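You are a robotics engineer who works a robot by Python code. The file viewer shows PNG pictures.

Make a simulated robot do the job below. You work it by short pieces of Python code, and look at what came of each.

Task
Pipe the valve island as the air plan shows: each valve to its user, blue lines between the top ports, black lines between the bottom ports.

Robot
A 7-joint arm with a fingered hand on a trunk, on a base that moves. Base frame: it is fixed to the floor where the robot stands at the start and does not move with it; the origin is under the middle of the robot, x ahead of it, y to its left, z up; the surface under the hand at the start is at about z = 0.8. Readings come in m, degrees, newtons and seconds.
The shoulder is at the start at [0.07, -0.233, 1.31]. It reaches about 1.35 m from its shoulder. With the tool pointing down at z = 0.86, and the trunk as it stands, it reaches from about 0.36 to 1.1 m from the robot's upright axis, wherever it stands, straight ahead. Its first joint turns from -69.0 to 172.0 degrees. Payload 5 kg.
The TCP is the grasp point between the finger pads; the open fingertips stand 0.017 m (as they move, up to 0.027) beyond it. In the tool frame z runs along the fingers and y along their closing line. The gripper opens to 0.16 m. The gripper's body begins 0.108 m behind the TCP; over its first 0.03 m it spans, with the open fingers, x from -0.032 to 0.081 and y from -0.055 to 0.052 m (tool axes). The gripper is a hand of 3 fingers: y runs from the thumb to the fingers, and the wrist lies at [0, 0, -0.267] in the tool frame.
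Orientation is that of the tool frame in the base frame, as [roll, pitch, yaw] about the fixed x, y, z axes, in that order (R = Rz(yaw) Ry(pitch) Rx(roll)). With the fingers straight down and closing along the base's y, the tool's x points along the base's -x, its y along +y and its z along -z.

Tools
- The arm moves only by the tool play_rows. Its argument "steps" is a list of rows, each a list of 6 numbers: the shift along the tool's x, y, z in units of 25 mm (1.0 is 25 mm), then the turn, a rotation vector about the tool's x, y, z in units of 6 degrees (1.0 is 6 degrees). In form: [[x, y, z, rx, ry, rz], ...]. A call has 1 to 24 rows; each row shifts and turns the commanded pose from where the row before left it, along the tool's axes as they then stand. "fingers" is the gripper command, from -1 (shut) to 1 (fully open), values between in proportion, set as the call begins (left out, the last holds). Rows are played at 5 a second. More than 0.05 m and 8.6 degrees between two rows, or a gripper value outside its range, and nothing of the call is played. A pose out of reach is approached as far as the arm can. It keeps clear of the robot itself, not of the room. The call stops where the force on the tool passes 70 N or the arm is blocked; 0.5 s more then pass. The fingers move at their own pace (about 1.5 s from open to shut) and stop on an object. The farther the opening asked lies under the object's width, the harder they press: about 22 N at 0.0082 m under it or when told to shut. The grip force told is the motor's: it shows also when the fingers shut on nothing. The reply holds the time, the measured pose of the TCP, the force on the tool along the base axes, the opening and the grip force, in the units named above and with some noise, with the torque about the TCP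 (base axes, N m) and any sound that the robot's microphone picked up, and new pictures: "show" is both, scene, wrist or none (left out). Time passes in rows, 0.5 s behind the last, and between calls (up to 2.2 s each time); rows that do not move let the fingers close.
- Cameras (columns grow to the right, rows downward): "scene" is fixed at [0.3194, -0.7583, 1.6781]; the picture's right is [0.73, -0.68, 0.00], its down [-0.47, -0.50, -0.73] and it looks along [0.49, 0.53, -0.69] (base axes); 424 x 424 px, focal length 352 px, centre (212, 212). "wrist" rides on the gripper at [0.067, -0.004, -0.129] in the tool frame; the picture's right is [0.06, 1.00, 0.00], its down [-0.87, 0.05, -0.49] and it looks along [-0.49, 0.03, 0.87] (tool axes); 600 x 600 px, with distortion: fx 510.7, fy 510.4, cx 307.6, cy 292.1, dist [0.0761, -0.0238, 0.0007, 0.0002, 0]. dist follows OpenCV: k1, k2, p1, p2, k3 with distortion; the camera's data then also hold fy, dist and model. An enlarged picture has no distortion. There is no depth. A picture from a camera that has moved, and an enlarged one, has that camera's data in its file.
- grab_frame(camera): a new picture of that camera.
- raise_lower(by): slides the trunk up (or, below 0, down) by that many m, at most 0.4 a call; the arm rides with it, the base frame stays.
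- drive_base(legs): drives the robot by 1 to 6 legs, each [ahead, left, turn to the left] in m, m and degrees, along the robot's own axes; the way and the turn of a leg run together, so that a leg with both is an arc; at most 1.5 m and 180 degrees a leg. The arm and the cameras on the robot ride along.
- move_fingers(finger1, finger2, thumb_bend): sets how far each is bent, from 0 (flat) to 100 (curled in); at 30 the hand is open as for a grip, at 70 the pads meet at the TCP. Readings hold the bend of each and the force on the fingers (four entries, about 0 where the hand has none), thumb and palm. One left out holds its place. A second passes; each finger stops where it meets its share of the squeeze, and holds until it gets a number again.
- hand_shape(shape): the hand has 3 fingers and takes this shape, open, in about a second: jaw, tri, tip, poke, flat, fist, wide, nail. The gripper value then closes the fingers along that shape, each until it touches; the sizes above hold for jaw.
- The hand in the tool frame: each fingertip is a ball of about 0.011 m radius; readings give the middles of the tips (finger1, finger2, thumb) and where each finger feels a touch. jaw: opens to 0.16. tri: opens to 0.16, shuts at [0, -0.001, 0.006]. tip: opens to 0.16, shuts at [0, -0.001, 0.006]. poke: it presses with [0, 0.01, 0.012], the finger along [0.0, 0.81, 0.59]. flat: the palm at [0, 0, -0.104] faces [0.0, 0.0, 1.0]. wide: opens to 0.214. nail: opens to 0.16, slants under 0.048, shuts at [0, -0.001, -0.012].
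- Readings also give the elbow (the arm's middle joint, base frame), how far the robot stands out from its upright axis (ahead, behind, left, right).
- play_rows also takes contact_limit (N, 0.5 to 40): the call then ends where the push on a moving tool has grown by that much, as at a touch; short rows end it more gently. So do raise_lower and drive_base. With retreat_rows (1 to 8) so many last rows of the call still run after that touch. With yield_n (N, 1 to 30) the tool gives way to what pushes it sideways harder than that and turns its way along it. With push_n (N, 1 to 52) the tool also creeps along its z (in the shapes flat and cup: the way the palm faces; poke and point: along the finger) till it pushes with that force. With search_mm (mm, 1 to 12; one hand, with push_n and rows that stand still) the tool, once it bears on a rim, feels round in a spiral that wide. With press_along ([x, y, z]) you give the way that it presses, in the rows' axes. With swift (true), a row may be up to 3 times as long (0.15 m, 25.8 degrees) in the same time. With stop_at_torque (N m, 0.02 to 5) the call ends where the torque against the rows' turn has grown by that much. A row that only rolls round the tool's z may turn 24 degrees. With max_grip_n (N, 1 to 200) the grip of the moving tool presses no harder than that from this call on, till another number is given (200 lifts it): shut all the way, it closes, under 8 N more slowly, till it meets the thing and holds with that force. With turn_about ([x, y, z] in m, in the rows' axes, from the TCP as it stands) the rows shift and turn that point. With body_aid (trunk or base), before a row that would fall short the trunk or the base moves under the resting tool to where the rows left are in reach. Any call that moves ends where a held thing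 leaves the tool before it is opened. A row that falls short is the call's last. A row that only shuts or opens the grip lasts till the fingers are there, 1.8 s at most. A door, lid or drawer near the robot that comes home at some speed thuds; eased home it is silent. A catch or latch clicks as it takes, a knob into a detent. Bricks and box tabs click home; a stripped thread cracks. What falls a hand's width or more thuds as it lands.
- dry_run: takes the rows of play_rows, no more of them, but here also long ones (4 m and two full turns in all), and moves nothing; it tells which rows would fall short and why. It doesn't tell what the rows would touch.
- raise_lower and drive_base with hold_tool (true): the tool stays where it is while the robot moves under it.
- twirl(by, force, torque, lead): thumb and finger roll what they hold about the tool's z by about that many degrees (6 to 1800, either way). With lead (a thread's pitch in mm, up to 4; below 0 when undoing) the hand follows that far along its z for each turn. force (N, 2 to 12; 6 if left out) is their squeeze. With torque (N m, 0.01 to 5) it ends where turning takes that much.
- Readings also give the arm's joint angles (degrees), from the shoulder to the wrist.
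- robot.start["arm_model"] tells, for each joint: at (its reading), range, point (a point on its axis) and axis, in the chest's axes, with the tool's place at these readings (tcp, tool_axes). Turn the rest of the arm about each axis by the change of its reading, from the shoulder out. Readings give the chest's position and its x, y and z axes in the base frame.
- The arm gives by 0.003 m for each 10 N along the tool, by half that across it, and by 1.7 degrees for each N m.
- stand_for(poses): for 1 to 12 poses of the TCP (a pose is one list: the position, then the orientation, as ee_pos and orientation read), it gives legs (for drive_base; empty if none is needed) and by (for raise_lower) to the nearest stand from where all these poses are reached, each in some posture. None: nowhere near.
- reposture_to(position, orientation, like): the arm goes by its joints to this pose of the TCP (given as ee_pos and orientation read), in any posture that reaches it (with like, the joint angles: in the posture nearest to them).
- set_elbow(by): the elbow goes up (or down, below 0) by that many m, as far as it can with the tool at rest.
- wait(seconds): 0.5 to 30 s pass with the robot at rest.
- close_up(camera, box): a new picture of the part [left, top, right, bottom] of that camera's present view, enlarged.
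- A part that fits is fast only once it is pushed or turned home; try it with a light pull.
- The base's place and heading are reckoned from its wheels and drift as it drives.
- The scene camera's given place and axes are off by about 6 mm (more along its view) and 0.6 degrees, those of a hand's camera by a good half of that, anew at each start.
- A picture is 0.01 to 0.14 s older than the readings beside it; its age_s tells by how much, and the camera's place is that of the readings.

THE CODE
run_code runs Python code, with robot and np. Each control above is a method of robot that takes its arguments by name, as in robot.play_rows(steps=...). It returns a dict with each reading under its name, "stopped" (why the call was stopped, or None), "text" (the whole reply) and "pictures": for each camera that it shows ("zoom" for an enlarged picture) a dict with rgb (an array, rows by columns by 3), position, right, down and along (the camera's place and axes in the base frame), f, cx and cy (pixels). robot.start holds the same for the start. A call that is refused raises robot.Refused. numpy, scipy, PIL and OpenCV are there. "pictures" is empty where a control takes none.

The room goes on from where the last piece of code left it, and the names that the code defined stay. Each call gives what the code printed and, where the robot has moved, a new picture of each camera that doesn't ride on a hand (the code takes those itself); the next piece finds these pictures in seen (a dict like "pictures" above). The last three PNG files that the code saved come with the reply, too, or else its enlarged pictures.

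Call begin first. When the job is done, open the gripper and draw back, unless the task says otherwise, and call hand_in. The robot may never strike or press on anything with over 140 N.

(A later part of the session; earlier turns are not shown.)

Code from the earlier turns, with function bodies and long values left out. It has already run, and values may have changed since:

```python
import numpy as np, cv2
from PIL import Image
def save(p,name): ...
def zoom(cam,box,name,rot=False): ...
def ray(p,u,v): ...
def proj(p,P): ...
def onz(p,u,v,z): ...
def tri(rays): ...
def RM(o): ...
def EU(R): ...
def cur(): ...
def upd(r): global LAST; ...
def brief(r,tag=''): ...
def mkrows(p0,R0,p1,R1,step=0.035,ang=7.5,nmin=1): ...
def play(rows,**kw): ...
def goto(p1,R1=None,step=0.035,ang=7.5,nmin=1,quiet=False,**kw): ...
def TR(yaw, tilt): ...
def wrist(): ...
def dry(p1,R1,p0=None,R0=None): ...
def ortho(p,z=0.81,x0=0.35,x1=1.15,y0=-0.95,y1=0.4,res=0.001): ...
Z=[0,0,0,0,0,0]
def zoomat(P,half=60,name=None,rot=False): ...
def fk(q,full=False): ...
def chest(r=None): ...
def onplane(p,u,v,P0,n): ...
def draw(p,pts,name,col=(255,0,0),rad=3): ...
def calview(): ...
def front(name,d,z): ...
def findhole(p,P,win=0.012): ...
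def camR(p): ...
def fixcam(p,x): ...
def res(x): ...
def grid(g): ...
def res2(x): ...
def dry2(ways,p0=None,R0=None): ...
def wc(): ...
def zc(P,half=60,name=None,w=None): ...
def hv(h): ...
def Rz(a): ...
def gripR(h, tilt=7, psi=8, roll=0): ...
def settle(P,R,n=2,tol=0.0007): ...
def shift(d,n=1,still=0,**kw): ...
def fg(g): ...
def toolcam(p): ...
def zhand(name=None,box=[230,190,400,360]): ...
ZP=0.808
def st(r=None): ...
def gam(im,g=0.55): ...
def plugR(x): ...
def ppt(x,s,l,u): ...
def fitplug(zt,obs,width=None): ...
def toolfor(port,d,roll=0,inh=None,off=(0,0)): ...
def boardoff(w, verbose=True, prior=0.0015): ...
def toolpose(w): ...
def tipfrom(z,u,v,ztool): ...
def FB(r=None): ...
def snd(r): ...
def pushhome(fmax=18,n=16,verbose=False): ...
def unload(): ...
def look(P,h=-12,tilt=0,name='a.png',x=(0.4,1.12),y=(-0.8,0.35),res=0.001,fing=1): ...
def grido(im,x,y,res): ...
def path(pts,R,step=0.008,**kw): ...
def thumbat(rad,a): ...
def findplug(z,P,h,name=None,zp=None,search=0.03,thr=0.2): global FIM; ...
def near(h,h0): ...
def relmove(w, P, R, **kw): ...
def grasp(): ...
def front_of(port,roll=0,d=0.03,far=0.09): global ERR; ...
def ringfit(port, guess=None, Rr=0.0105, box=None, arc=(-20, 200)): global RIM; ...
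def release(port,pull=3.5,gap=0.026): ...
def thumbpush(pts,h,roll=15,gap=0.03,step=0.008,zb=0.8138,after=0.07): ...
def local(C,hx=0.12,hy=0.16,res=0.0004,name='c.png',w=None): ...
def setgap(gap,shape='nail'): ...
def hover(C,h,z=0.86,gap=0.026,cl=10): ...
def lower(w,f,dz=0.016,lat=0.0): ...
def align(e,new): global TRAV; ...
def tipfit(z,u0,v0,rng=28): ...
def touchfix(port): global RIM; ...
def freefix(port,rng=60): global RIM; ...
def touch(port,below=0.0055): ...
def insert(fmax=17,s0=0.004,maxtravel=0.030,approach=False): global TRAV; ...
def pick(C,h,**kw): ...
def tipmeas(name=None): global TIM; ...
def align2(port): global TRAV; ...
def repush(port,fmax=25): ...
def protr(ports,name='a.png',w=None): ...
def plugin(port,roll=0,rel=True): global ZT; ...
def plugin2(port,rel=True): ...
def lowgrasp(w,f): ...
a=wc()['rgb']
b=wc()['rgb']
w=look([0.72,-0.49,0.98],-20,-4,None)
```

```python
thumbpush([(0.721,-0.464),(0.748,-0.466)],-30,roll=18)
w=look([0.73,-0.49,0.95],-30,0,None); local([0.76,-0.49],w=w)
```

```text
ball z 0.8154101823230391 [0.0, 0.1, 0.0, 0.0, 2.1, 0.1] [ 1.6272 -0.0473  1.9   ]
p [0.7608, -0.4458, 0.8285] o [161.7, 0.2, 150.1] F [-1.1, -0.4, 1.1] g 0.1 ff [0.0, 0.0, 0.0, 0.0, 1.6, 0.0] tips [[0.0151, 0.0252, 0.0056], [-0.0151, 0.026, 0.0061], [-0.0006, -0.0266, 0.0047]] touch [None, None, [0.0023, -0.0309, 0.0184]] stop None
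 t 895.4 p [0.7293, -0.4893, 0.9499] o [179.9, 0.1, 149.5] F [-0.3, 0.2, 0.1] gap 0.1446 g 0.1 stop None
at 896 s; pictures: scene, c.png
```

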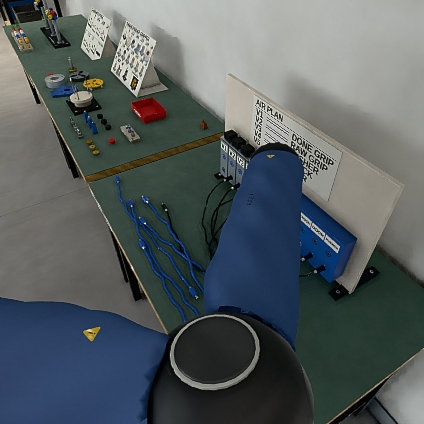

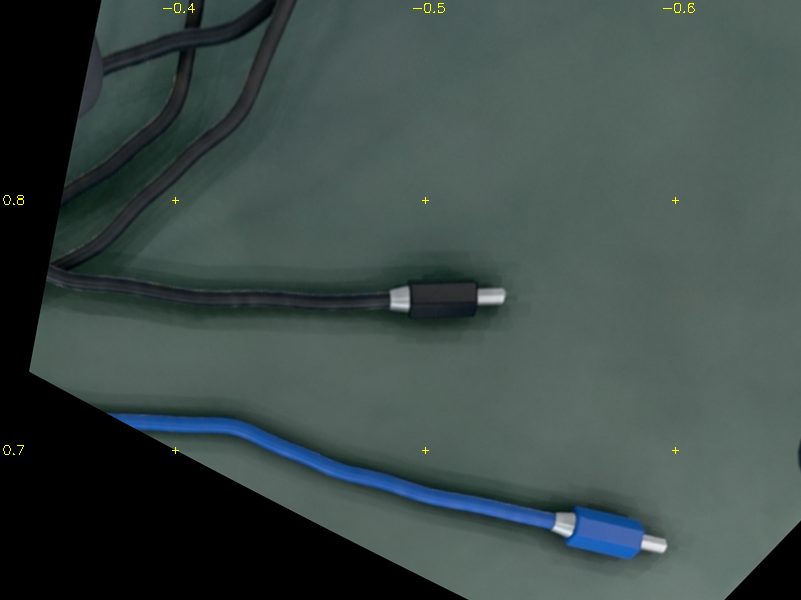

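```python
if pick([0.761,-0.507],-88):
    r=shift([0,0,0.07],4)
    goto([0.80,-0.41,0.92],gripR(-50,5,3),step=0.02,ang=6,quiet=True); st()
    goto([0.84,-0.32,0.91],gripR(-15,5,3),step=0.02,ang=6,quiet=True); st()
    plugin('U1b',-12)
```

```text
plug (array([ 0.7603, -0.5302,  0.808 ]), np.float64(-87.23002684172337)) [103.3, 54.6, -121.3, 96.1, -72.0, 1.0, 125.1]
fine [0.3778 1.172  0.    ] 0.62071887504095
p [0.7603, -0.4937, 0.8] o [-179.7, 5.1, 95.6] F [0.25, -0.18, 1.86] g 0.1 ff [2.4, 0.0, 0.0, 0.0, 0.1, 0.0] tips [[0.015, 0.0232, -0.0127], [-0.0145, 0.0237, -0.0115], [-0.0005, -0.0245, -0.0132]] touch [[0.021, 0.0157, -0.0011], None, None] stop None
p [0.7595, -0.4933, 0.7995] o [-179.8, 5.1, 95.8] F [-0.24, 0.32, 3.1] g 4.9 ff [2.2, 3.5, 0.1, 0.0, 6.0, 0.0] tips [[0.0149, 0.0062, -0.012], [-0.0147, 0.0139, -0.0112], [-0.0002, -0.0175, -0.0127]] touch [[0.0173, 0.0067, -0.0021], [-0.0163, 0.0057, -0.0073], [-0.0019, -0.0096, -0.009]] stop None
p [0.7596, -0.4939, 0.8342] o [-179.8, 5.1, 95.6] F [-0.16, 0.33, -0.11] g 10.2 ff [0.0, 4.9, 0.0, 0.0, 9.2, 0.0] tips [[0.0151, 0.0063, -0.0115], [-0.015, 0.0129, -0.0108], [0.0002, -0.0162, -0.013]] touch [None, [-0.0191, 0.0066, -0.0041], [-0.0016, -0.0076, -0.0068]] stop None
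held True
p [0.8004, -0.4102, 0.9199] o [-179.6, 4.8, 132.8] F [0.3, -0.6, -0.5] g 9.9 ff [0.1, 4.7, 0.0, 0.0, 9.4, 0.0] tips [[0.0151, 0.0063, -0.0115], [-0.015, 0.0129, -0.0108], [0.0002, -0.0162, -0.013]] touch [None, [-0.0185, 0.0065, -0.0034], [-0.0012, -0.0081, -0.0077]] stop None
p [0.841, -0.3194, 0.9101] o [-179.6, 5.2, 168.2] F [0.4, 0.4, -0.6] g 10.0 ff [0.0, 4.8, 0.0, 0.1, 9.4, 0.0] tips [[0.0151, 0.0063, -0.0115], [-0.015, 0.0129, -0.0108], [0.0002, -0.0162, -0.013]] touch [None, [-0.0175, 0.0056, -0.0039], [-0.0022, -0.0088, -0.0069]] stop None
tip [-0.0394  0.0004  0.001 ] 2.13
tip [-0.039   0.0003  0.001 ] 2.13
p [0.9285, -0.3094, 0.8709] o [-167.8, 5.2, 170.9] F [-0.29, 0.07, -0.07] g 19.8 ff [0.0, 10.7, 0.0, 0.0, 18.2, 0.0] tips [[0.0144, 0.0052, -0.0111], [-0.015, 0.0129, -0.0108], [0.0005, -0.0145, -0.0125]] touch [None, [-0.0185, 0.0062, -0.0031], [-0.0045, -0.0062, -0.0053]] stop None
holes ['U1b'] off mm (in,right,up) [-0.4714  0.622  -0.4818] res 0.0027745705183406244
in,right,up [31.6439  3.0655 -0.3343]
[101.5, 26.0, -124.7, 75.2, -71.6, 6.3, 58.1]
touch at -0.001 [0.1, 0.1, 0.0, 0.1, 2.2] [-2.5297  0.8375 -0.45  ] 22.0
ring off [-0.7372 -0.309  -0.6769] q 0.032 tipfit 3.14 -4 1 tip now [-0.0403  0.0001  0.0025] right,up -1.74 6.98
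free: q 0.036 tipfit 3.55 1 -1 tip [-0.0403  0.0001  0.0026] in,right,up [2.35 0.28 0.71]
free: q 0.026 tipfit 3.55 0 1 tip [-0.0403  0.0001  0.0025] in,right,up [ 1.89  0.12 -0.48]
-0.5/0.3(0,-1) 1.1/0.2(0,-0) 2.3/1.2(0,-2) 3.3/3.6(0,-3) 4.4/5.1(0,-1) 5.5/6.7(-0,-2) 6.6/8.5(-0,-1) 7.3/11.9(-1,-1) 7.7/16.4(-1,-2) 8.9/17.6(-0,-1) 11.6/12.8(-1,-1)* 13.5/11.2(-1,-3) 13.5/17.0(-1,-1) 14.0/21.6(-1,-1) ['heard: snap']
p [0.9728, -0.3223, 0.8709] o [-167.9, 4.9, 170.9] F [-20.83, 5.86, -1.4] g 21.8 ff [0.1, 12.7, 0.0, 0.0, 22.1, 0.1] tips [[0.0152, 0.0062, -0.0111], [-0.0148, 0.0137, -0.0106], [0.0005, -0.0145, -0.0125]] touch [None, [-0.0188, 0.0064, -0.0035], [-0.0037, -0.0072, -0.0065]] stop None
ok True
pull [-7.5, -2.0, -1.5, 2.4, 5.8] []
unloaded [ 1.0263 -0.551   0.13  ]
open [ 0.2587 -0.128  -0.05  ] [0.0, 0.0, 0.1, 0.0, 0.0, 0.0]
at 956 s; pictures: scene, c.png, a.png, b.png
```

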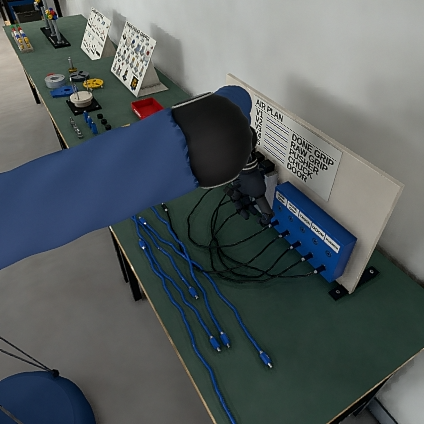

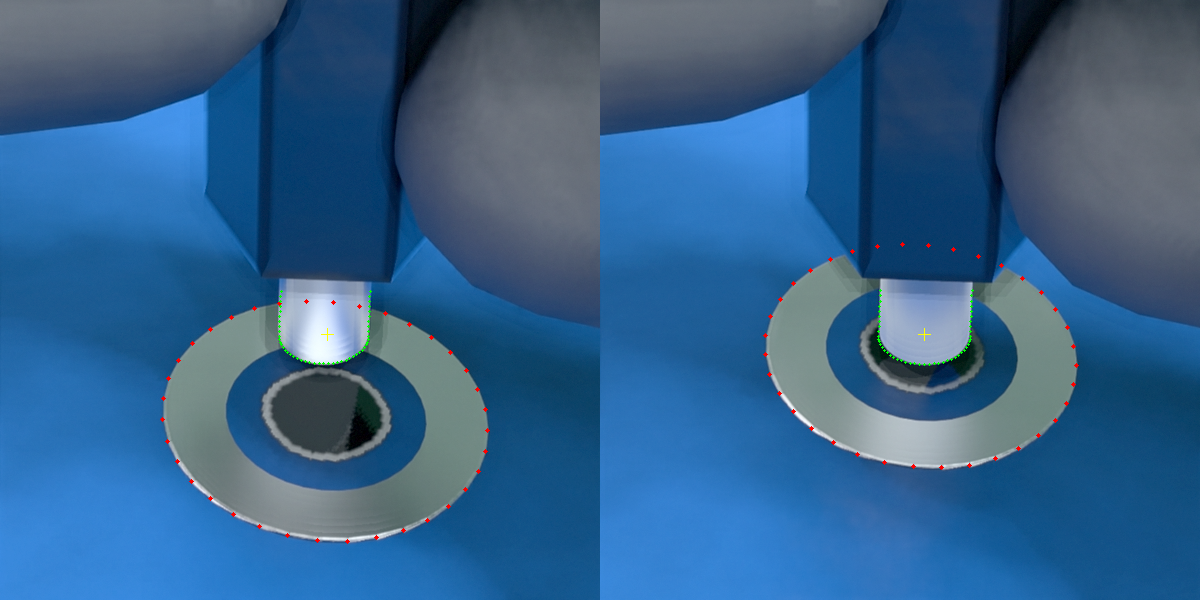

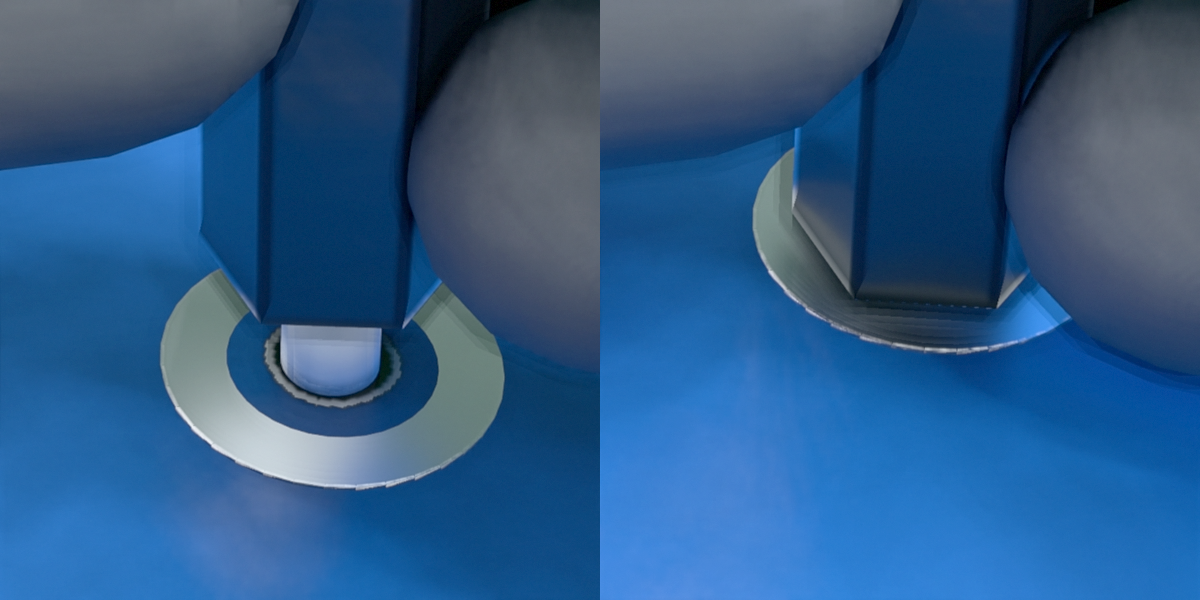

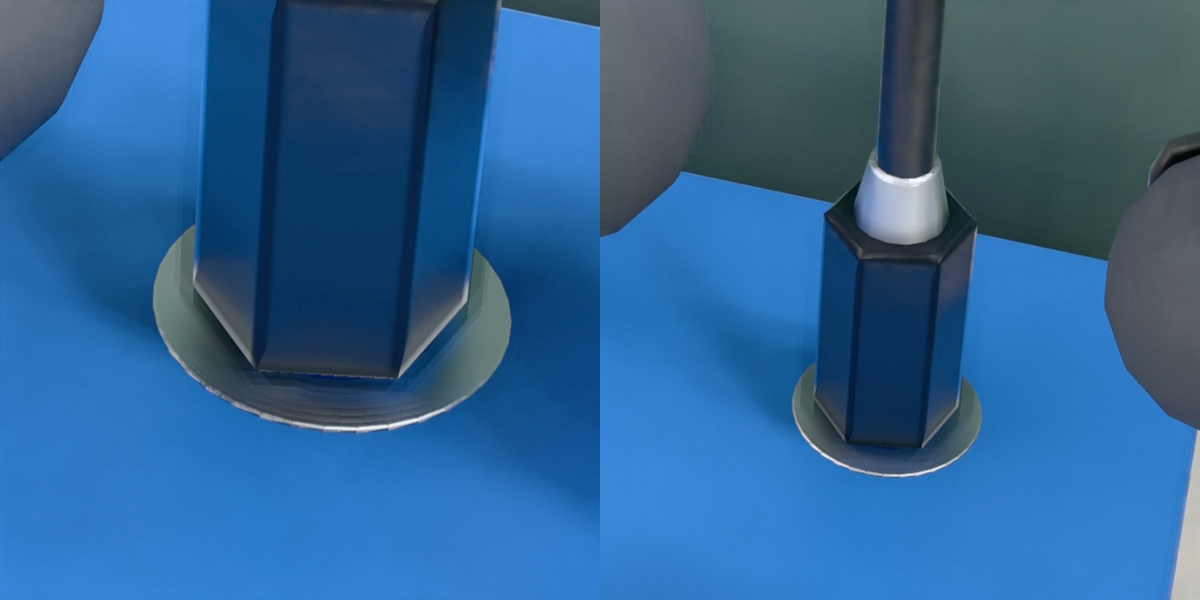

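```python
goto([0.84,-0.15,1.02],TR(-12,0),quiet=True)
w=look([0.72,0.0,1.08],-12,-10,None); local([0.8,-0.03],0.2,0.28,0.0005,w=w)
```

```text
t 960.1 p [0.72, 0.0007, 1.0784] o [-179.9, -9.4, 168.1] F [-0.2, 0.8, -0.4] gap 0.1594 g 0.2 stop None
at 961 s; pictures: scene, c.png
```

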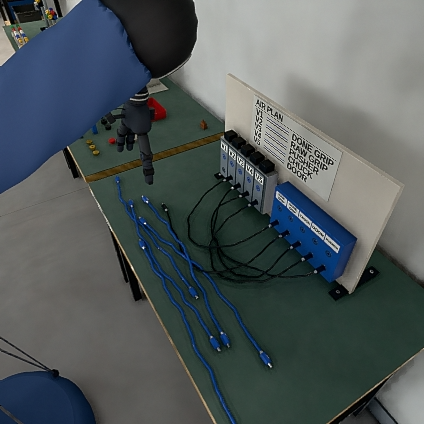

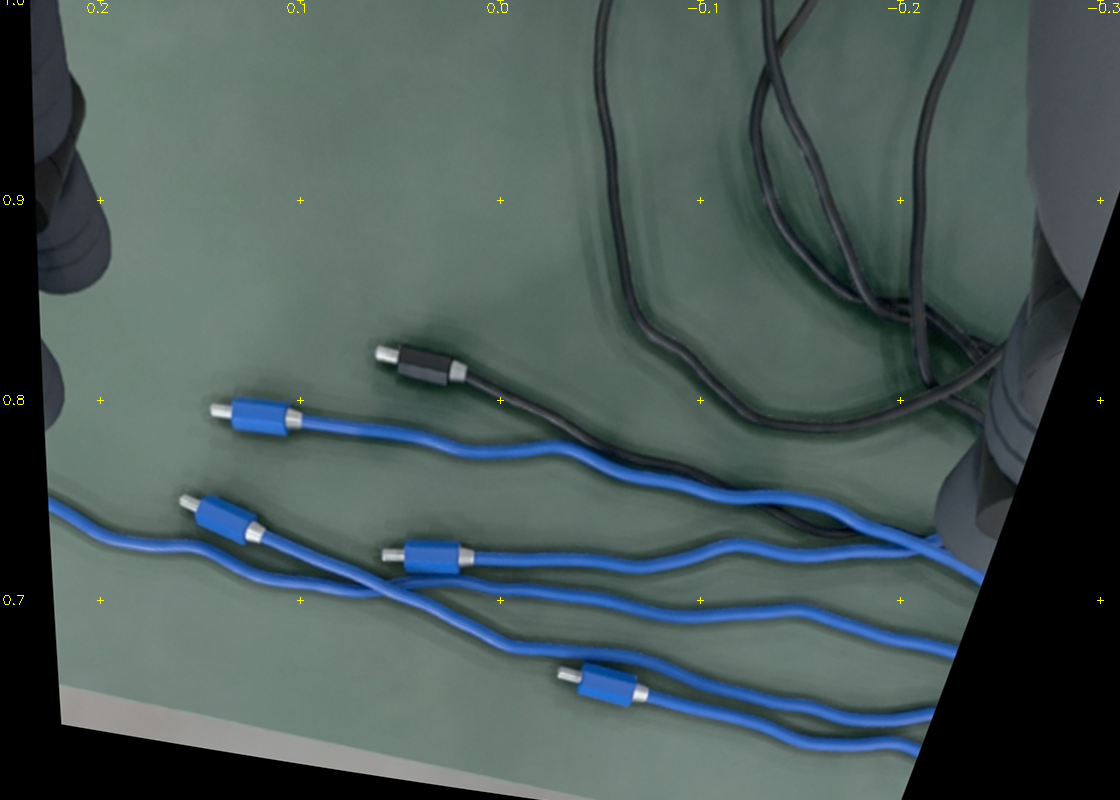

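```python
thumbpush([(0.795,0.040),(0.82,0.036),(0.845,0.028)],-12,roll=18)
w=look([0.83,0.03,0.95],20,0,None); local([0.85,0.02],w=w)
z=zc([0.86,0.028,ZP],120,None,w); print(findplug(z,[0.86,0.028],70,search=0.04))
```

```text
ball z 0.8124972291661325 [0.0, 0.0, 0.0, 0.0, 0.4, 0.1] [0.2593 0.2506 1.2   ]
p [0.8512, 0.0506, 0.8288] o [161.5, 0.5, 168.2] F [-0.3, -1.3, 0.2] g 0.0 ff [0.0, 0.0, 0.0, 0.0, 0.1, 0.1] tips [[0.0149, 0.0259, 0.0059], [-0.0143, 0.0256, 0.0063], [-0.0004, -0.0273, 0.0043]] touch None stop None
 t 977.2 p [0.8305, 0.0292, 0.951] o [180.0, -0.2, -160.0] F [-0.8, 0.2, -0.3] gap 0.1583 g 0.1 stop None
(array([0.8755, 0.0323, 0.808 ]), np.float64(45.85487752421187))
at 978 s; pictures: scene, c.png
```

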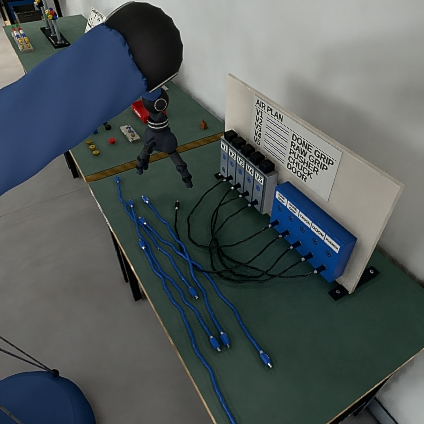

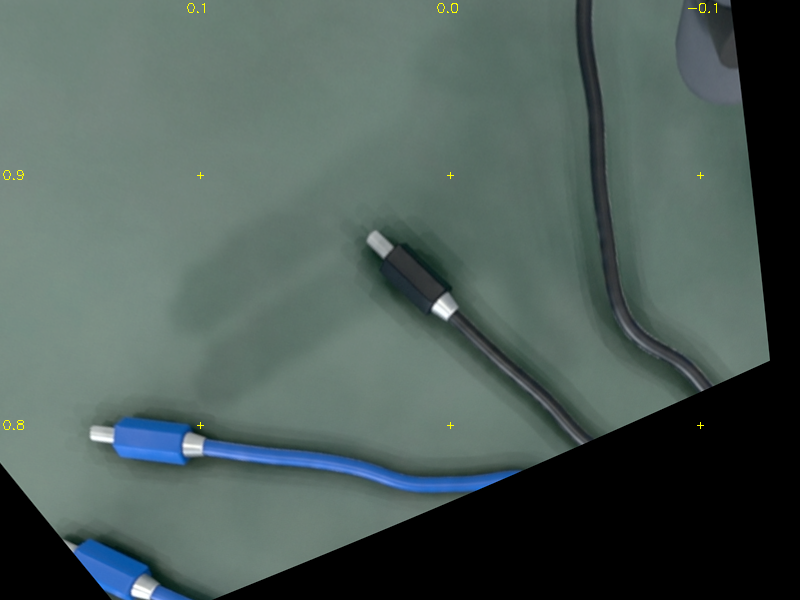

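```python
if pick([0.858,0.014],46):
    r=shift([0,0,0.045],3)
    goto([0.91,0.015,0.885],gripR(10,5,3),step=0.02,ang=6,quiet=True); st()
    plugin('V1b',-12)
```

```text
plug (array([0.8752, 0.0347, 0.808 ]), np.float64(45.72480303912192)) [104.1, 13.2, -125.3, 87.3, -54.0, 12.6, 26.3]
fine [-0.0718 -0.2454  0.    ] -1.0009024948688534
p [0.8506, 0.0062, 0.8009] o [-179.6, 4.9, -131.1] F [0.3, -0.4, 1.18] g 0.0 ff [1.2, 0.1, 0.0, 0.0, 0.0, 0.1] tips [[0.0152, 0.0226, -0.0122], [-0.0146, 0.0238, -0.0112], [0.0006, -0.0249, -0.0125]] touch [[0.0214, 0.017, -0.0012], None, None] stop None
p [0.8509, 0.0059, 0.8004] o [-179.6, 5.0, -131.6] F [0.29, 0.84, 3.15] g 4.8 ff [1.2, 2.7, 0.0, 0.0, 5.3, 0.1] tips [[0.0147, 0.0069, -0.0125], [-0.0155, 0.0151, -0.0116], [0.0001, -0.0184, -0.0129]] touch [[0.0166, 0.0074, -0.0012], [-0.0158, 0.0067, -0.0069], [0.0011, -0.0096, -0.0081]] stop None
p [0.8498, 0.008, 0.834] o [-179.6, 5.0, -131.6] F [-0.64, -0.1, 0.25] g 9.9 ff [0.0, 6.7, 0.0, 0.0, 13.3, 0.0] tips [[0.0147, 0.0058, -0.01], [-0.0148, 0.0135, -0.0112], [0.0, -0.0146, -0.0128]] touch [None, [-0.0178, 0.0057, -0.005], [-0.0019, -0.0071, -0.006]] stop None
held True
p [0.9096, 0.015, 0.8835] o [-179.4, 5.0, -167.0] F [0.1, 0.0, -0.1] g 10.1 ff [0.1, 6.6, 0.0, 0.0, 13.3, 0.1] tips [[0.015, 0.0071, -0.0097], [-0.0148, 0.0135, -0.0112], [0.0, -0.0146, -0.0128]] touch [None, [-0.0186, 0.0051, -0.0039], [-0.0025, -0.0071, -0.0057]] stop None
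tip [-0.0366 -0.0008  0.001 ] 1.61
tip [-0.0367 -0.001   0.001 ] 1.96
p [1.0036, 0.0009, 0.8707] o [-167.8, 5.0, 170.8] F [-0.58, -0.1, -0.2] g 19.8 ff [0.0, 11.6, 0.0, 0.0, 21.8, 0.0] tips [[0.0151, 0.0059, -0.0099], [-0.0148, 0.0135, -0.0112], [0.0, -0.0146, -0.0128]] touch [None, [-0.0175, 0.0064, -0.0033], [-0.0027, -0.0072, -0.0049]] stop None
holes ['V1b'] off mm (in,right,up) [-0.4338  0.8721 -0.3675] res 0.00262021788751099
in,right,up [27.4944  1.6527 -1.3139]
[95.4, -6.7, -126.8, 41.2, -76.2, 20.4, 58.6]
touch at 0.0 [-0.1, -0.3, 0.2, -0.2, 1.2, 4.4] [-4.7289  0.467  -0.01  ] 22.3
ring off [ 0.1802 -0.5447 -1.61  ] q 0.017 tipfit 2.47 -10 -9 tip now [-0.0375 -0.0016  0.0029] right,up -1.57 5.73
free: q 0.009 tipfit 2.63 -1 -1 tip [-0.0375 -0.0017  0.003 ] in,right,up [ 2.35 -1.    1.1 ]
free: q 0.006 tipfit 2.6 1 1 tip [-0.0375 -0.0016  0.0029] in,right,up [ 2.56 -0.2  -0.79]
free: q 0.02 tipfit 2.7 -1 1 tip [-0.0375 -0.0017  0.0028] in,right,up [ 2.28  0.01 -0.5 ]
-0.9/0.4(0,-0) 0.6/0.6(0,0) 1.7/2.3(1,-1) 3.0/3.1(2,-2) 4.4/3.3(2,-0) 5.3/5.9(2,-0) 6.2/8.6(2,-2) 7.2/10.7(3,-1) 8.9/9.7(2,1)* 10.7/8.4(1,0) 11.1/12.9(3,2) 11.1/19.3(3,1) 11.6/23.5(3,1) ['heard: snap']
p [1.0427, -0.0081, 0.87] o [-167.7, 5.0, 170.7] F [-23.59, 1.93, 1.22] g 22.2 ff [0.0, 14.1, 0.1, 0.1, 30.9, 0.0] tips [[0.0146, 0.0071, -0.008], [-0.0151, 0.0112, -0.0099], [0.0001, -0.0135, -0.0137]] touch [None, [-0.0175, 0.0053, -0.0029], [-0.002, -0.007, -0.0061]] stop None
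ok True
pull [-0.8, 5.5] []
unloaded [-0.8383 -0.0426  0.8   ]
open [-0.1101 -0.1295  0.6   ] [0.0, 0.1, 0.0, 0.1, 0.0, 0.1]
at 1045 s; pictures: scene, c.png, a.png, b.png
```

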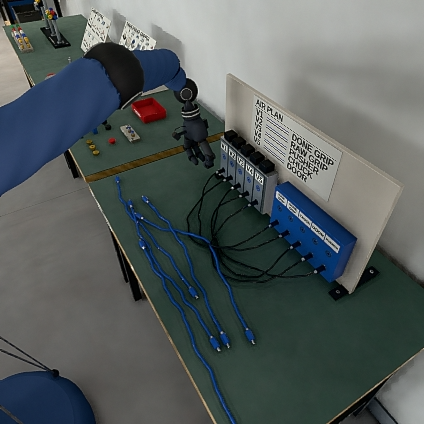

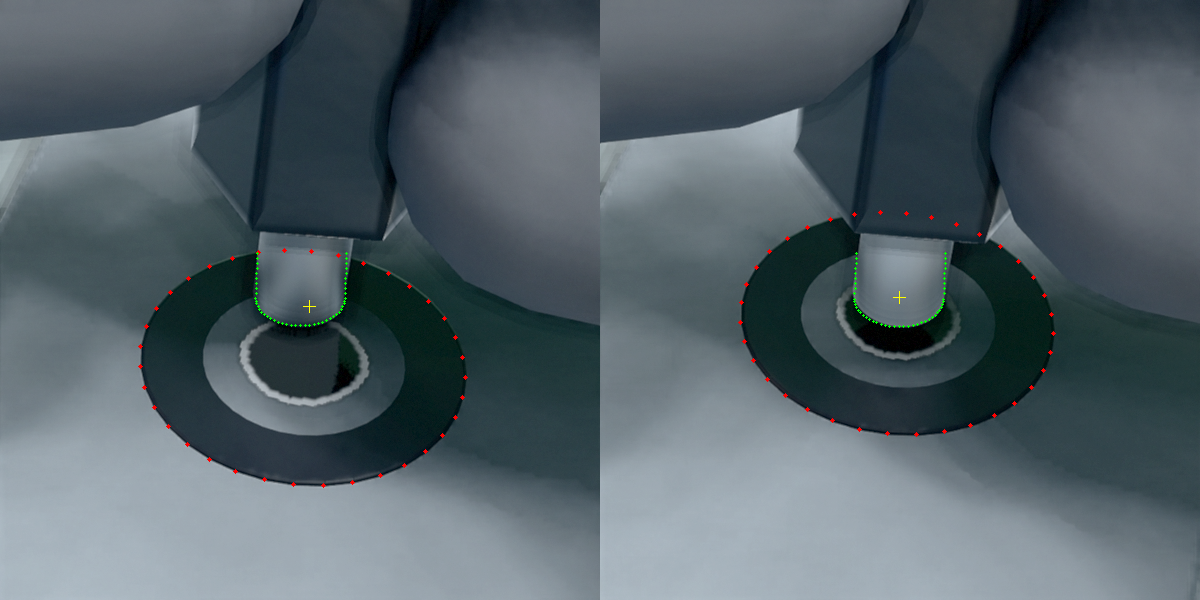

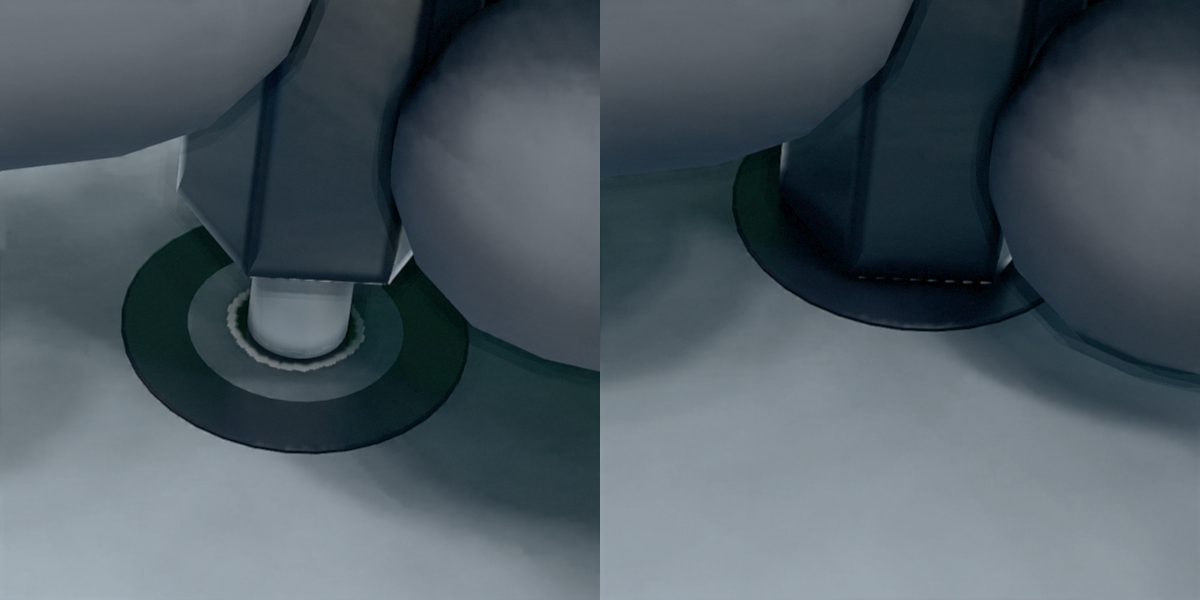

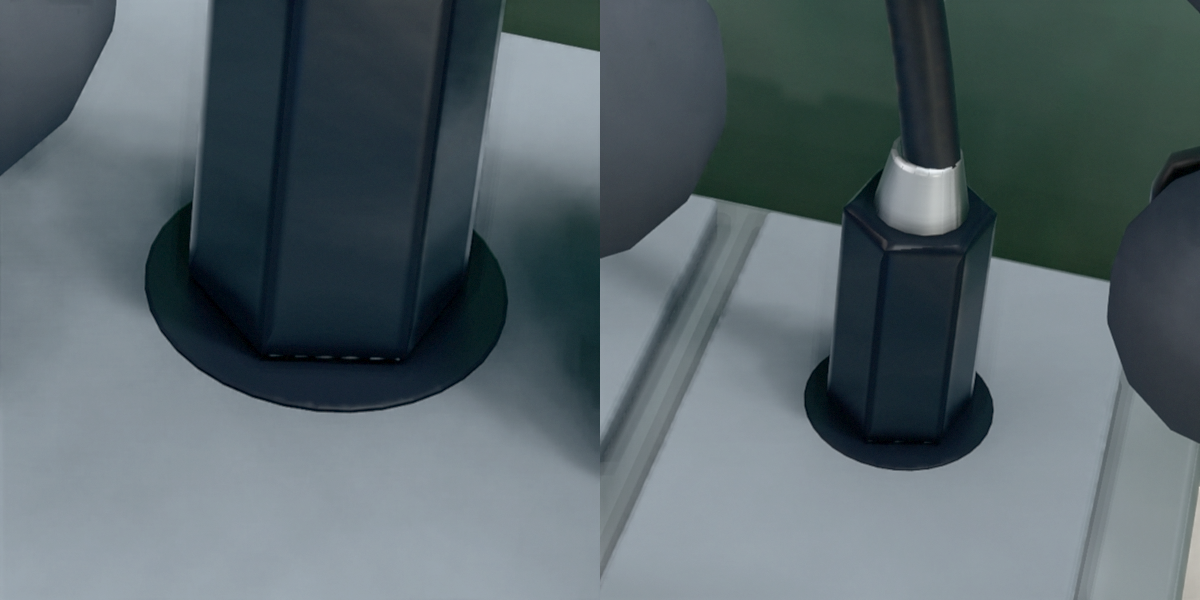

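```python
def survey(name='a.png',ys=(0.12,-0.2,-0.46)):
    x=(0.42,1.12); y=(-0.8,0.4); res=0.0008; ims=[]; ws=[]
    p=cur()[0]; goto([min(p[0],0.86),p[1],max(p[2],1.03)],TR(-12,0),quiet=True)
    for Y in ys:
        w=look([0.72+0.12*Y,Y,1.16 if Y>-0.4 else 1.12],-12,-12 if Y>-0.4 else -7,None); ws.append(w)
    best=None
    for w in ws:
        im=ortho(w,0.806,x[0],x[1],y[0],y[1],res)
        uu,vv=np.meshgrid(np.arange(600),np.arange(600)); wt=(255-np.abs(uu-300)*0.7).astype(np.uint8)
        wt[(vv>195)&((uu<60+np.maximum(vv-380,0)*0.3)|(uu>548))]=1
        q=dict(w); q['rgb']=wt; sc=ortho(q,0.806,x[0],x[1],y[0],y[1],res)
        if best is None: best,out=sc,im
        else: m=sc>best; out[m]=im[m]; best=np.maximum(best,sc)
    Image.fromarray(grido(out,x,y,res)).save(name); return ws
ws=survey()
```

```text
t 1049.1 p [0.736, 0.1215, 1.1581] o [-179.6, -12.0, 167.9] F [0.8, 0.4, -0.2] gap 0.1597 g 0.1 stop None
 t 1052.3 p [0.694, -0.1983, 1.1604] o [179.8, -12.1, 168.1] F [-0.5, 0.0, 0.9] gap 0.1597 g 0.1 stop None
 t 1055.6 p [0.6651, -0.4642, 1.1195] o [179.9, -6.8, 167.9] F [-0.3, -0.6, -0.5] gap 0.1597 g 0.2 stop None
at 1056 s; pictures: scene, a.png
```

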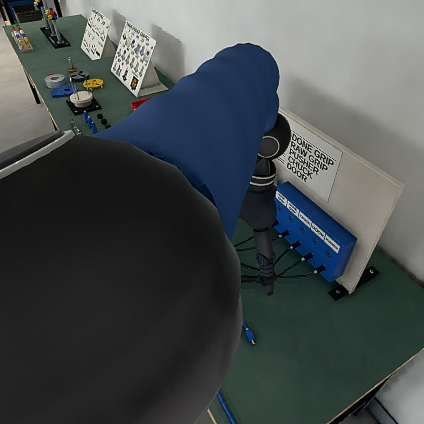

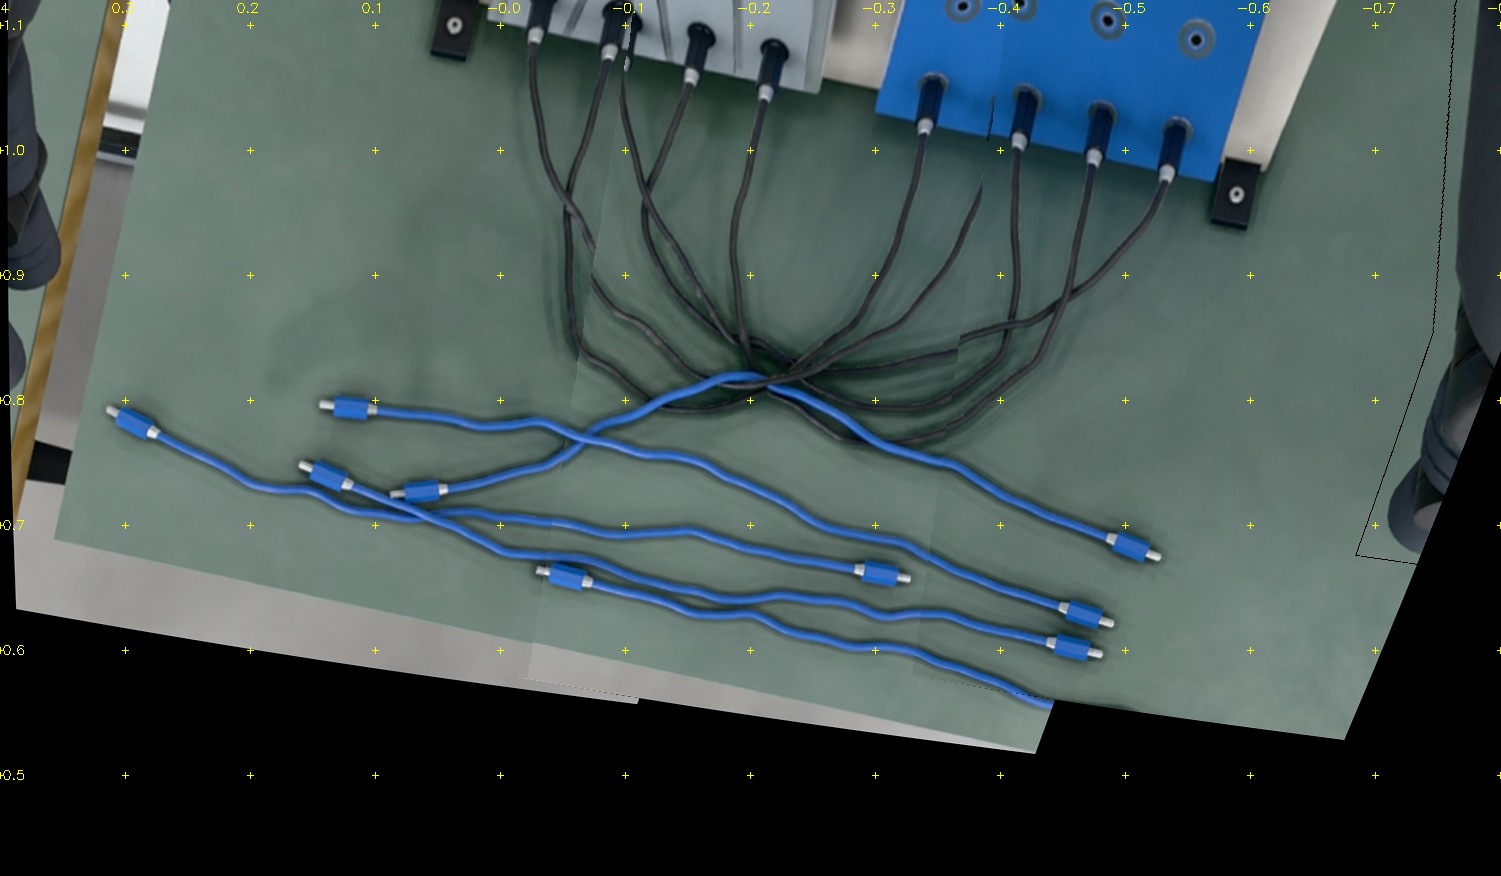

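```python
def locate(C,h,hh=-25,zz=0.95,search=0.045):
    w=look([C[0]-0.03,C[1]+0.01,zz],hh,0,None); local(C,w=w)
    z=zc([C[0],C[1],ZP],140,None,w); f=findplug(z,C,h,search=search); print('found',f)
    return (f[0]-hv(f[1])*0.025,near(f[1],h)) if f else None
thumbpush([(0.658,-0.502),(0.68,-0.510),(0.715,-0.516)],-30,roll=18)
L=locate([0.73,-0.52],-90)
```

```text
ball z 0.8130371478599451 [0.0, 0.0, 0.0, 0.0, 0.6, 0.1] [0.5185 0.5011 0.2   ]
p [0.7256, -0.4961, 0.8278] o [162.0, 0.1, 150.0] F [-0.8, -0.5, 0.2] g 0.0 ff [0.0, 0.0, 0.0, 0.0, 0.2, 0.1] tips [[0.0151, 0.025, 0.0057], [-0.0148, 0.0247, 0.0065], [-0.0003, -0.0274, 0.0057]] touch None stop None
 t 1073.2 p [0.6995, -0.509, 0.9479] o [179.8, 0.0, 154.6] F [0.4, 0.3, -0.7] gap 0.1426 g 0.1 stop None
found (array([ 0.7303, -0.5432,  0.808 ]), np.float64(-91.47422374787722))
at 1074 s; pictures: scene, c.png
```

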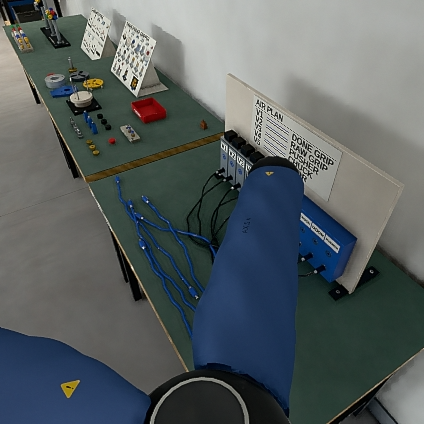

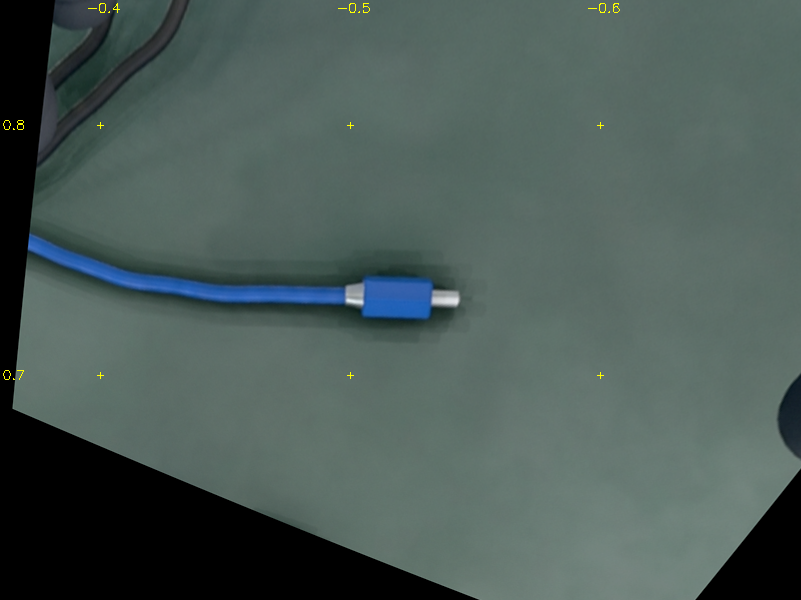

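```python
if pick(L[0][:2],L[1]):
    r=shift([0,0,0.07],4)
    goto([0.79,-0.46,0.935],gripR(-45,5,3),step=0.02,ang=6,quiet=True); st()
    plugin('U4t',0)
```

```text
plug (array([ 0.7297, -0.5413,  0.808 ]), np.float64(-91.29623262490543)) [105.4, 57.3, -122.9, 99.7, -72.8, 1.0, 129.6]
fine [-0.7538 -0.2357  0.    ] 1.2738891373780916
p [0.7309, -0.5033, 0.7999] o [180.0, 4.9, 92.0] F [0.55, -0.61, 2.62] g 0.0 ff [2.5, 0.0, 0.0, 0.1, 0.0, 0.0] tips [[0.0146, 0.0227, -0.0124], [-0.0153, 0.023, -0.0102], [-0.001, -0.0258, -0.0131]] touch [[0.0208, 0.0166, -0.002], None, None] stop None
p [0.7312, -0.504, 0.7993] o [-179.9, 5.0, 92.0] F [-0.03, 0.66, 3.19] g 4.9 ff [1.3, 3.0, 0.0, 0.0, 7.0, 0.0] tips [[0.0149, 0.0063, -0.0124], [-0.0146, 0.0128, -0.0112], [-0.0006, -0.0177, -0.0124]] touch [[0.017, 0.0059, -0.0021], [-0.015, 0.0045, -0.0069], [-0.0023, -0.0102, -0.0076]] stop None
p [0.732, -0.503, 0.8344] o [-179.9, 5.0, 91.9] F [0.46, 1.1, 0.27] g 10.3 ff [0.1, 5.7, 0.0, 0.1, 11.2, 0.0] tips [[0.0148, 0.0069, -0.0108], [-0.0156, 0.0122, -0.0107], [0.0004, -0.0172, -0.0128]] touch [None, [-0.0192, 0.0049, -0.0031], [-0.0028, -0.0081, -0.0058]] stop None
held True
p [0.7899, -0.4606, 0.9341] o [-179.5, 4.8, 137.9] F [-0.2, 0.6, 0.0] g 9.5 ff [0.0, 5.9, 0.0, 0.1, 11.4, 0.0] tips [[0.0148, 0.0069, -0.0108], [-0.0156, 0.0122, -0.0107], [0.0004, -0.0172, -0.0128]] touch [None, [-0.0175, 0.0047, -0.0026], [-0.0032, -0.008, -0.0064]] stop None
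tip [-0.0392 -0.002   0.001 ] 2.03
tip [-0.0394 -0.0021  0.001 ] 2.95
p [0.8982, -0.4633, 0.9282] o [-180.0, 5.7, 169.7] F [-0.47, -0.1, -0.21] g 9.8 ff [0.0, 5.8, 0.1, 0.0, 11.6, 0.0] tips [[0.0149, 0.0074, -0.0099], [-0.0156, 0.0122, -0.0107], [0.0004, -0.0172, -0.0128]] touch [None, [-0.0185, 0.0048, -0.0031], [-0.0032, -0.0079, -0.0056]] stop None
holes ['U3t', 'U4t', 'U5t'] off mm (in,right,up) [-1.3956 -0.5165 -1.158 ] res 0.13331569585142233
in,right,up [28.7623 -0.808   0.5593]
[107.5, 44.7, -124.2, 81.0, -66.4, 11.0, 46.5]
touch at -0.001 [0.3, 0.6, 0.4, 0.8, 2.5] [-2.4213 -0.1686  0.04  ] 22.1
ring off [0.3918 0.5186 0.2119] q 0.029 tipfit 2.87 3 -3 tip now [-0.0408 -0.0019  0.0031] right,up 0.13 6.41
free: q 0.028 tipfit 3.3 -1 2 tip [-0.0408 -0.0019  0.0029] in,right,up [ 2.04 -0.1  -0.4 ]
-0.8/0.9(0,0) 0.8/0.6(-1,-0) 2.1/1.5(-1,-1) 3.1/3.7(-1,-0) 4.7/3.2(-2,-0) 6.0/3.9(-1,-1) 6.7/7.3(-2,-1) 7.8/9.2(-1,-0) 9.0/10.5(-0,-1) 10.8/9.1(-1,-2)* 11.9/10.6(-1,-2) 12.6/14.1(-1,-0) 13.8/15.5(-1,-1) 14.0/20.9(-1,-0) ['heard: snap']
p [0.9386, -0.4715, 0.9308] o [-179.9, 5.4, 169.6] F [-20.11, 5.88, -0.41] g 21.7 ff [0.0, 12.3, 0.0, 0.0, 24.7, 0.0] tips [[0.0152, 0.0052, -0.0112], [-0.0147, 0.0131, -0.0106], [0.001, -0.015, -0.0131]] touch [None, [-0.0182, 0.0046, -0.0037], [-0.0026, -0.0075, -0.0055]] stop None
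ok True
pull [-9.0, -4.4, -3.1, 1.2, 6.4] []
unloaded [ 1.897   1.0504 -0.12  ]
open [0.2652 0.1367 0.02  ] [0.0, 0.1, 0.0, 0.1, 0.1, 0.1]
at 1132 s; pictures: scene, c.png, a.png, b.png
```

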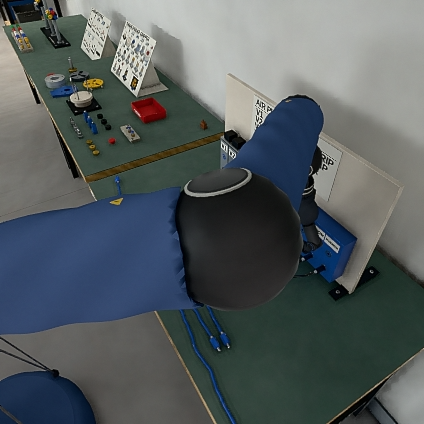

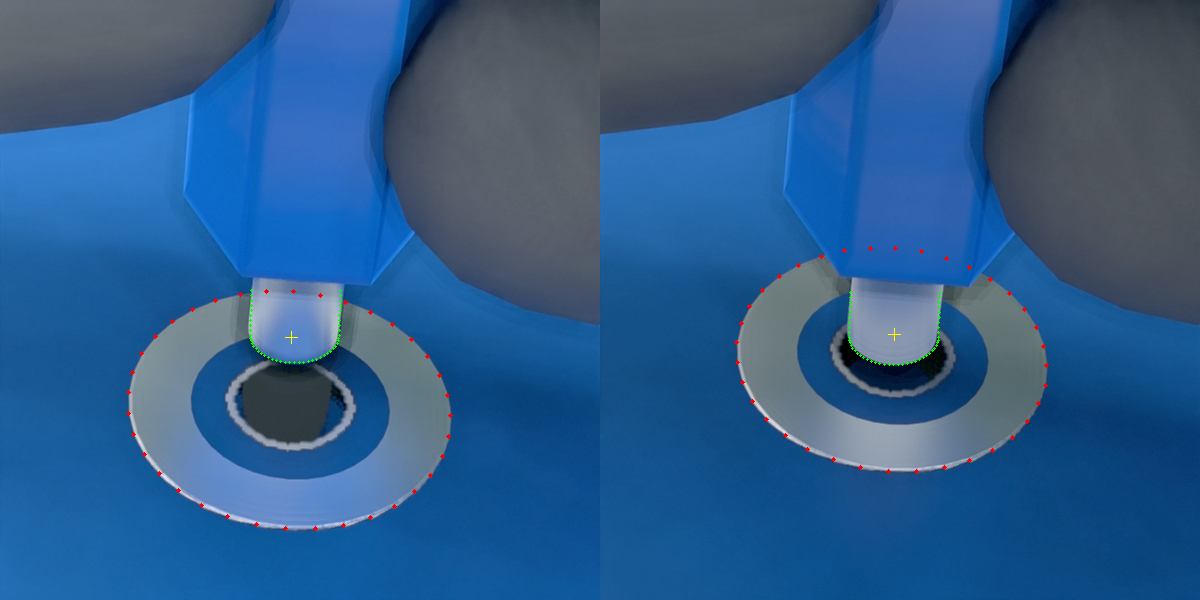

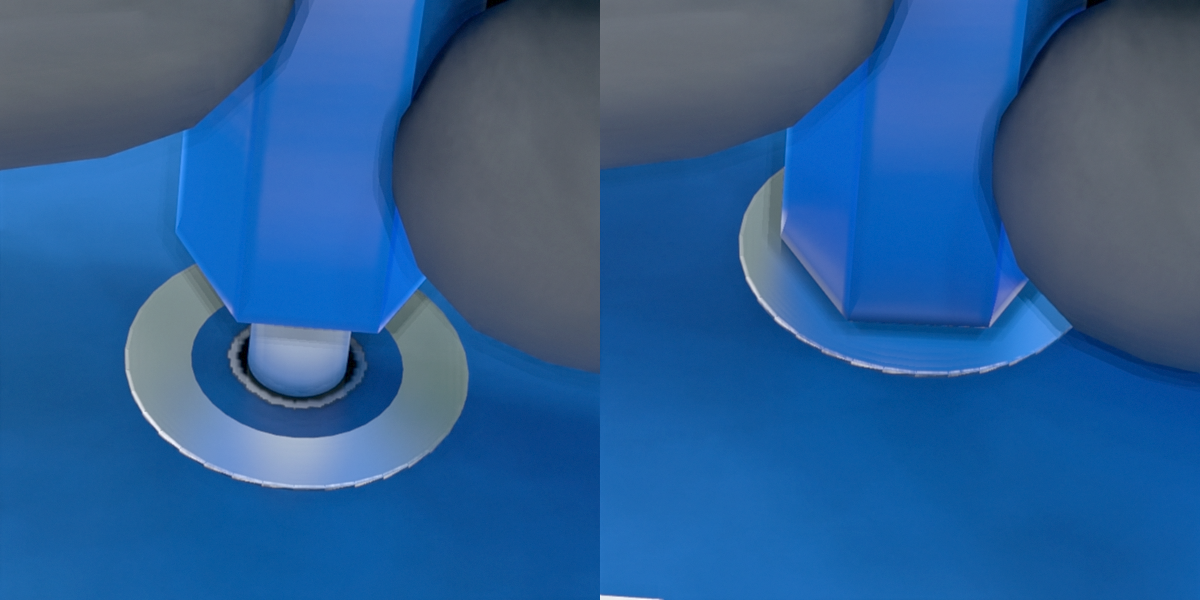

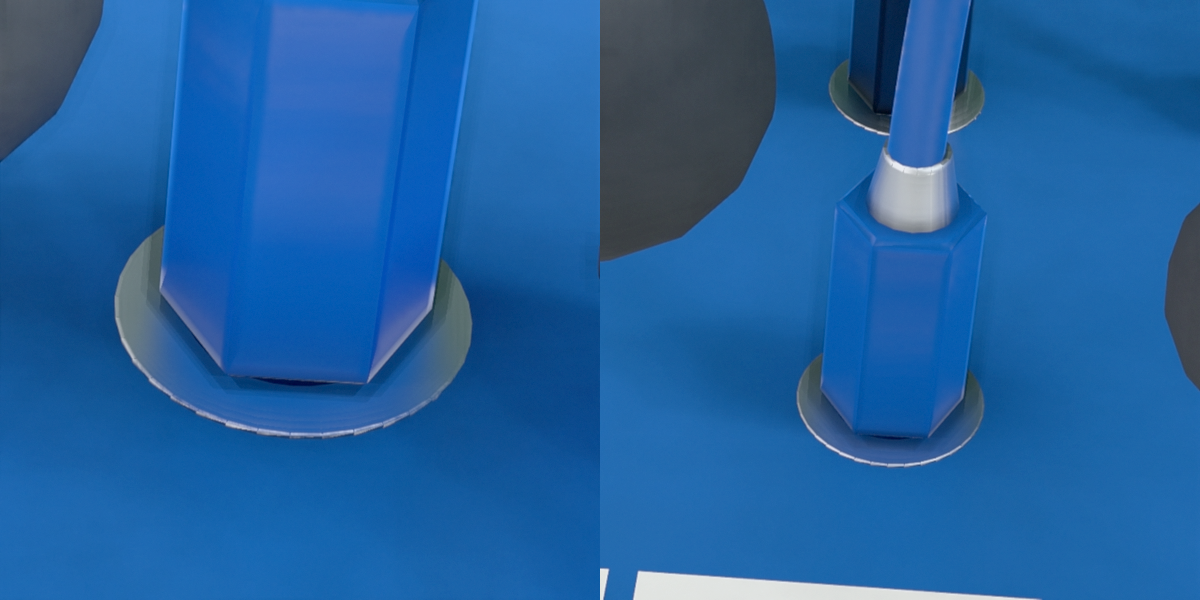

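```python
goto([0.78,-0.47,1.0],TR(-20,0),quiet=True)
w=look([0.60,-0.46,0.95],-25,0,None); local([0.63,-0.47],w=w)
z=zc([0.615,-0.465,ZP],140,None,w); fa=findplug(z,[0.630,-0.467],-107,search=0.012); fb=findplug(z,[0.602,-0.458],-102,search=0.012); print(fa,fb)
if fa and fb and np.linalg.norm(fa[0][:2]-[0.621,-0.49])<0.006:
    thumbpush([(0.603,-0.501),(0.615,-0.490),(0.628,-0.480),(0.640,-0.473),(0.66,-0.469),(0.70,-0.470)],-30,roll=18,step=0.006)
    L=locate([0.715,-0.47],-85)
```

```text
t 1134.8 p [0.6003, -0.4575, 0.9528] o [-179.7, -0.2, 155.1] F [-0.2, 0.2, 0.2] gap 0.1592 g 0.1 stop None
(array([ 0.6188, -0.4907,  0.808 ]), np.float64(-108.20914941676445)) (array([ 0.5949, -0.4817,  0.808 ]), np.float64(-103.40773575788131))
ball z 0.8139669981318073 [0.1, 0.1, 0.0, 0.0, 1.6, 0.0] [-0.8116 -0.4373  1.9   ]
p [0.7142, -0.4491, 0.8288] o [161.9, -0.1, 149.9] F [0.0, 0.4, 0.3] g 0.1 ff [0.1, 0.0, 0.1, 0.0, 0.2, 0.0] tips [[0.0149, 0.0256, 0.0053], [-0.0147, 0.0263, 0.0068], [-0.0003, -0.0263, 0.0047]] touch None stop None
 t 1152.4 p [0.685, -0.4605, 0.9505] o [179.4, 0.1, 155.2] F [-0.2, -0.6, -0.4] gap 0.1422 g 0.1 stop None
found (array([ 0.7046, -0.4707,  0.808 ]), np.float64(-84.5448268086995))
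at 1153 s; pictures: scene, c.png
```

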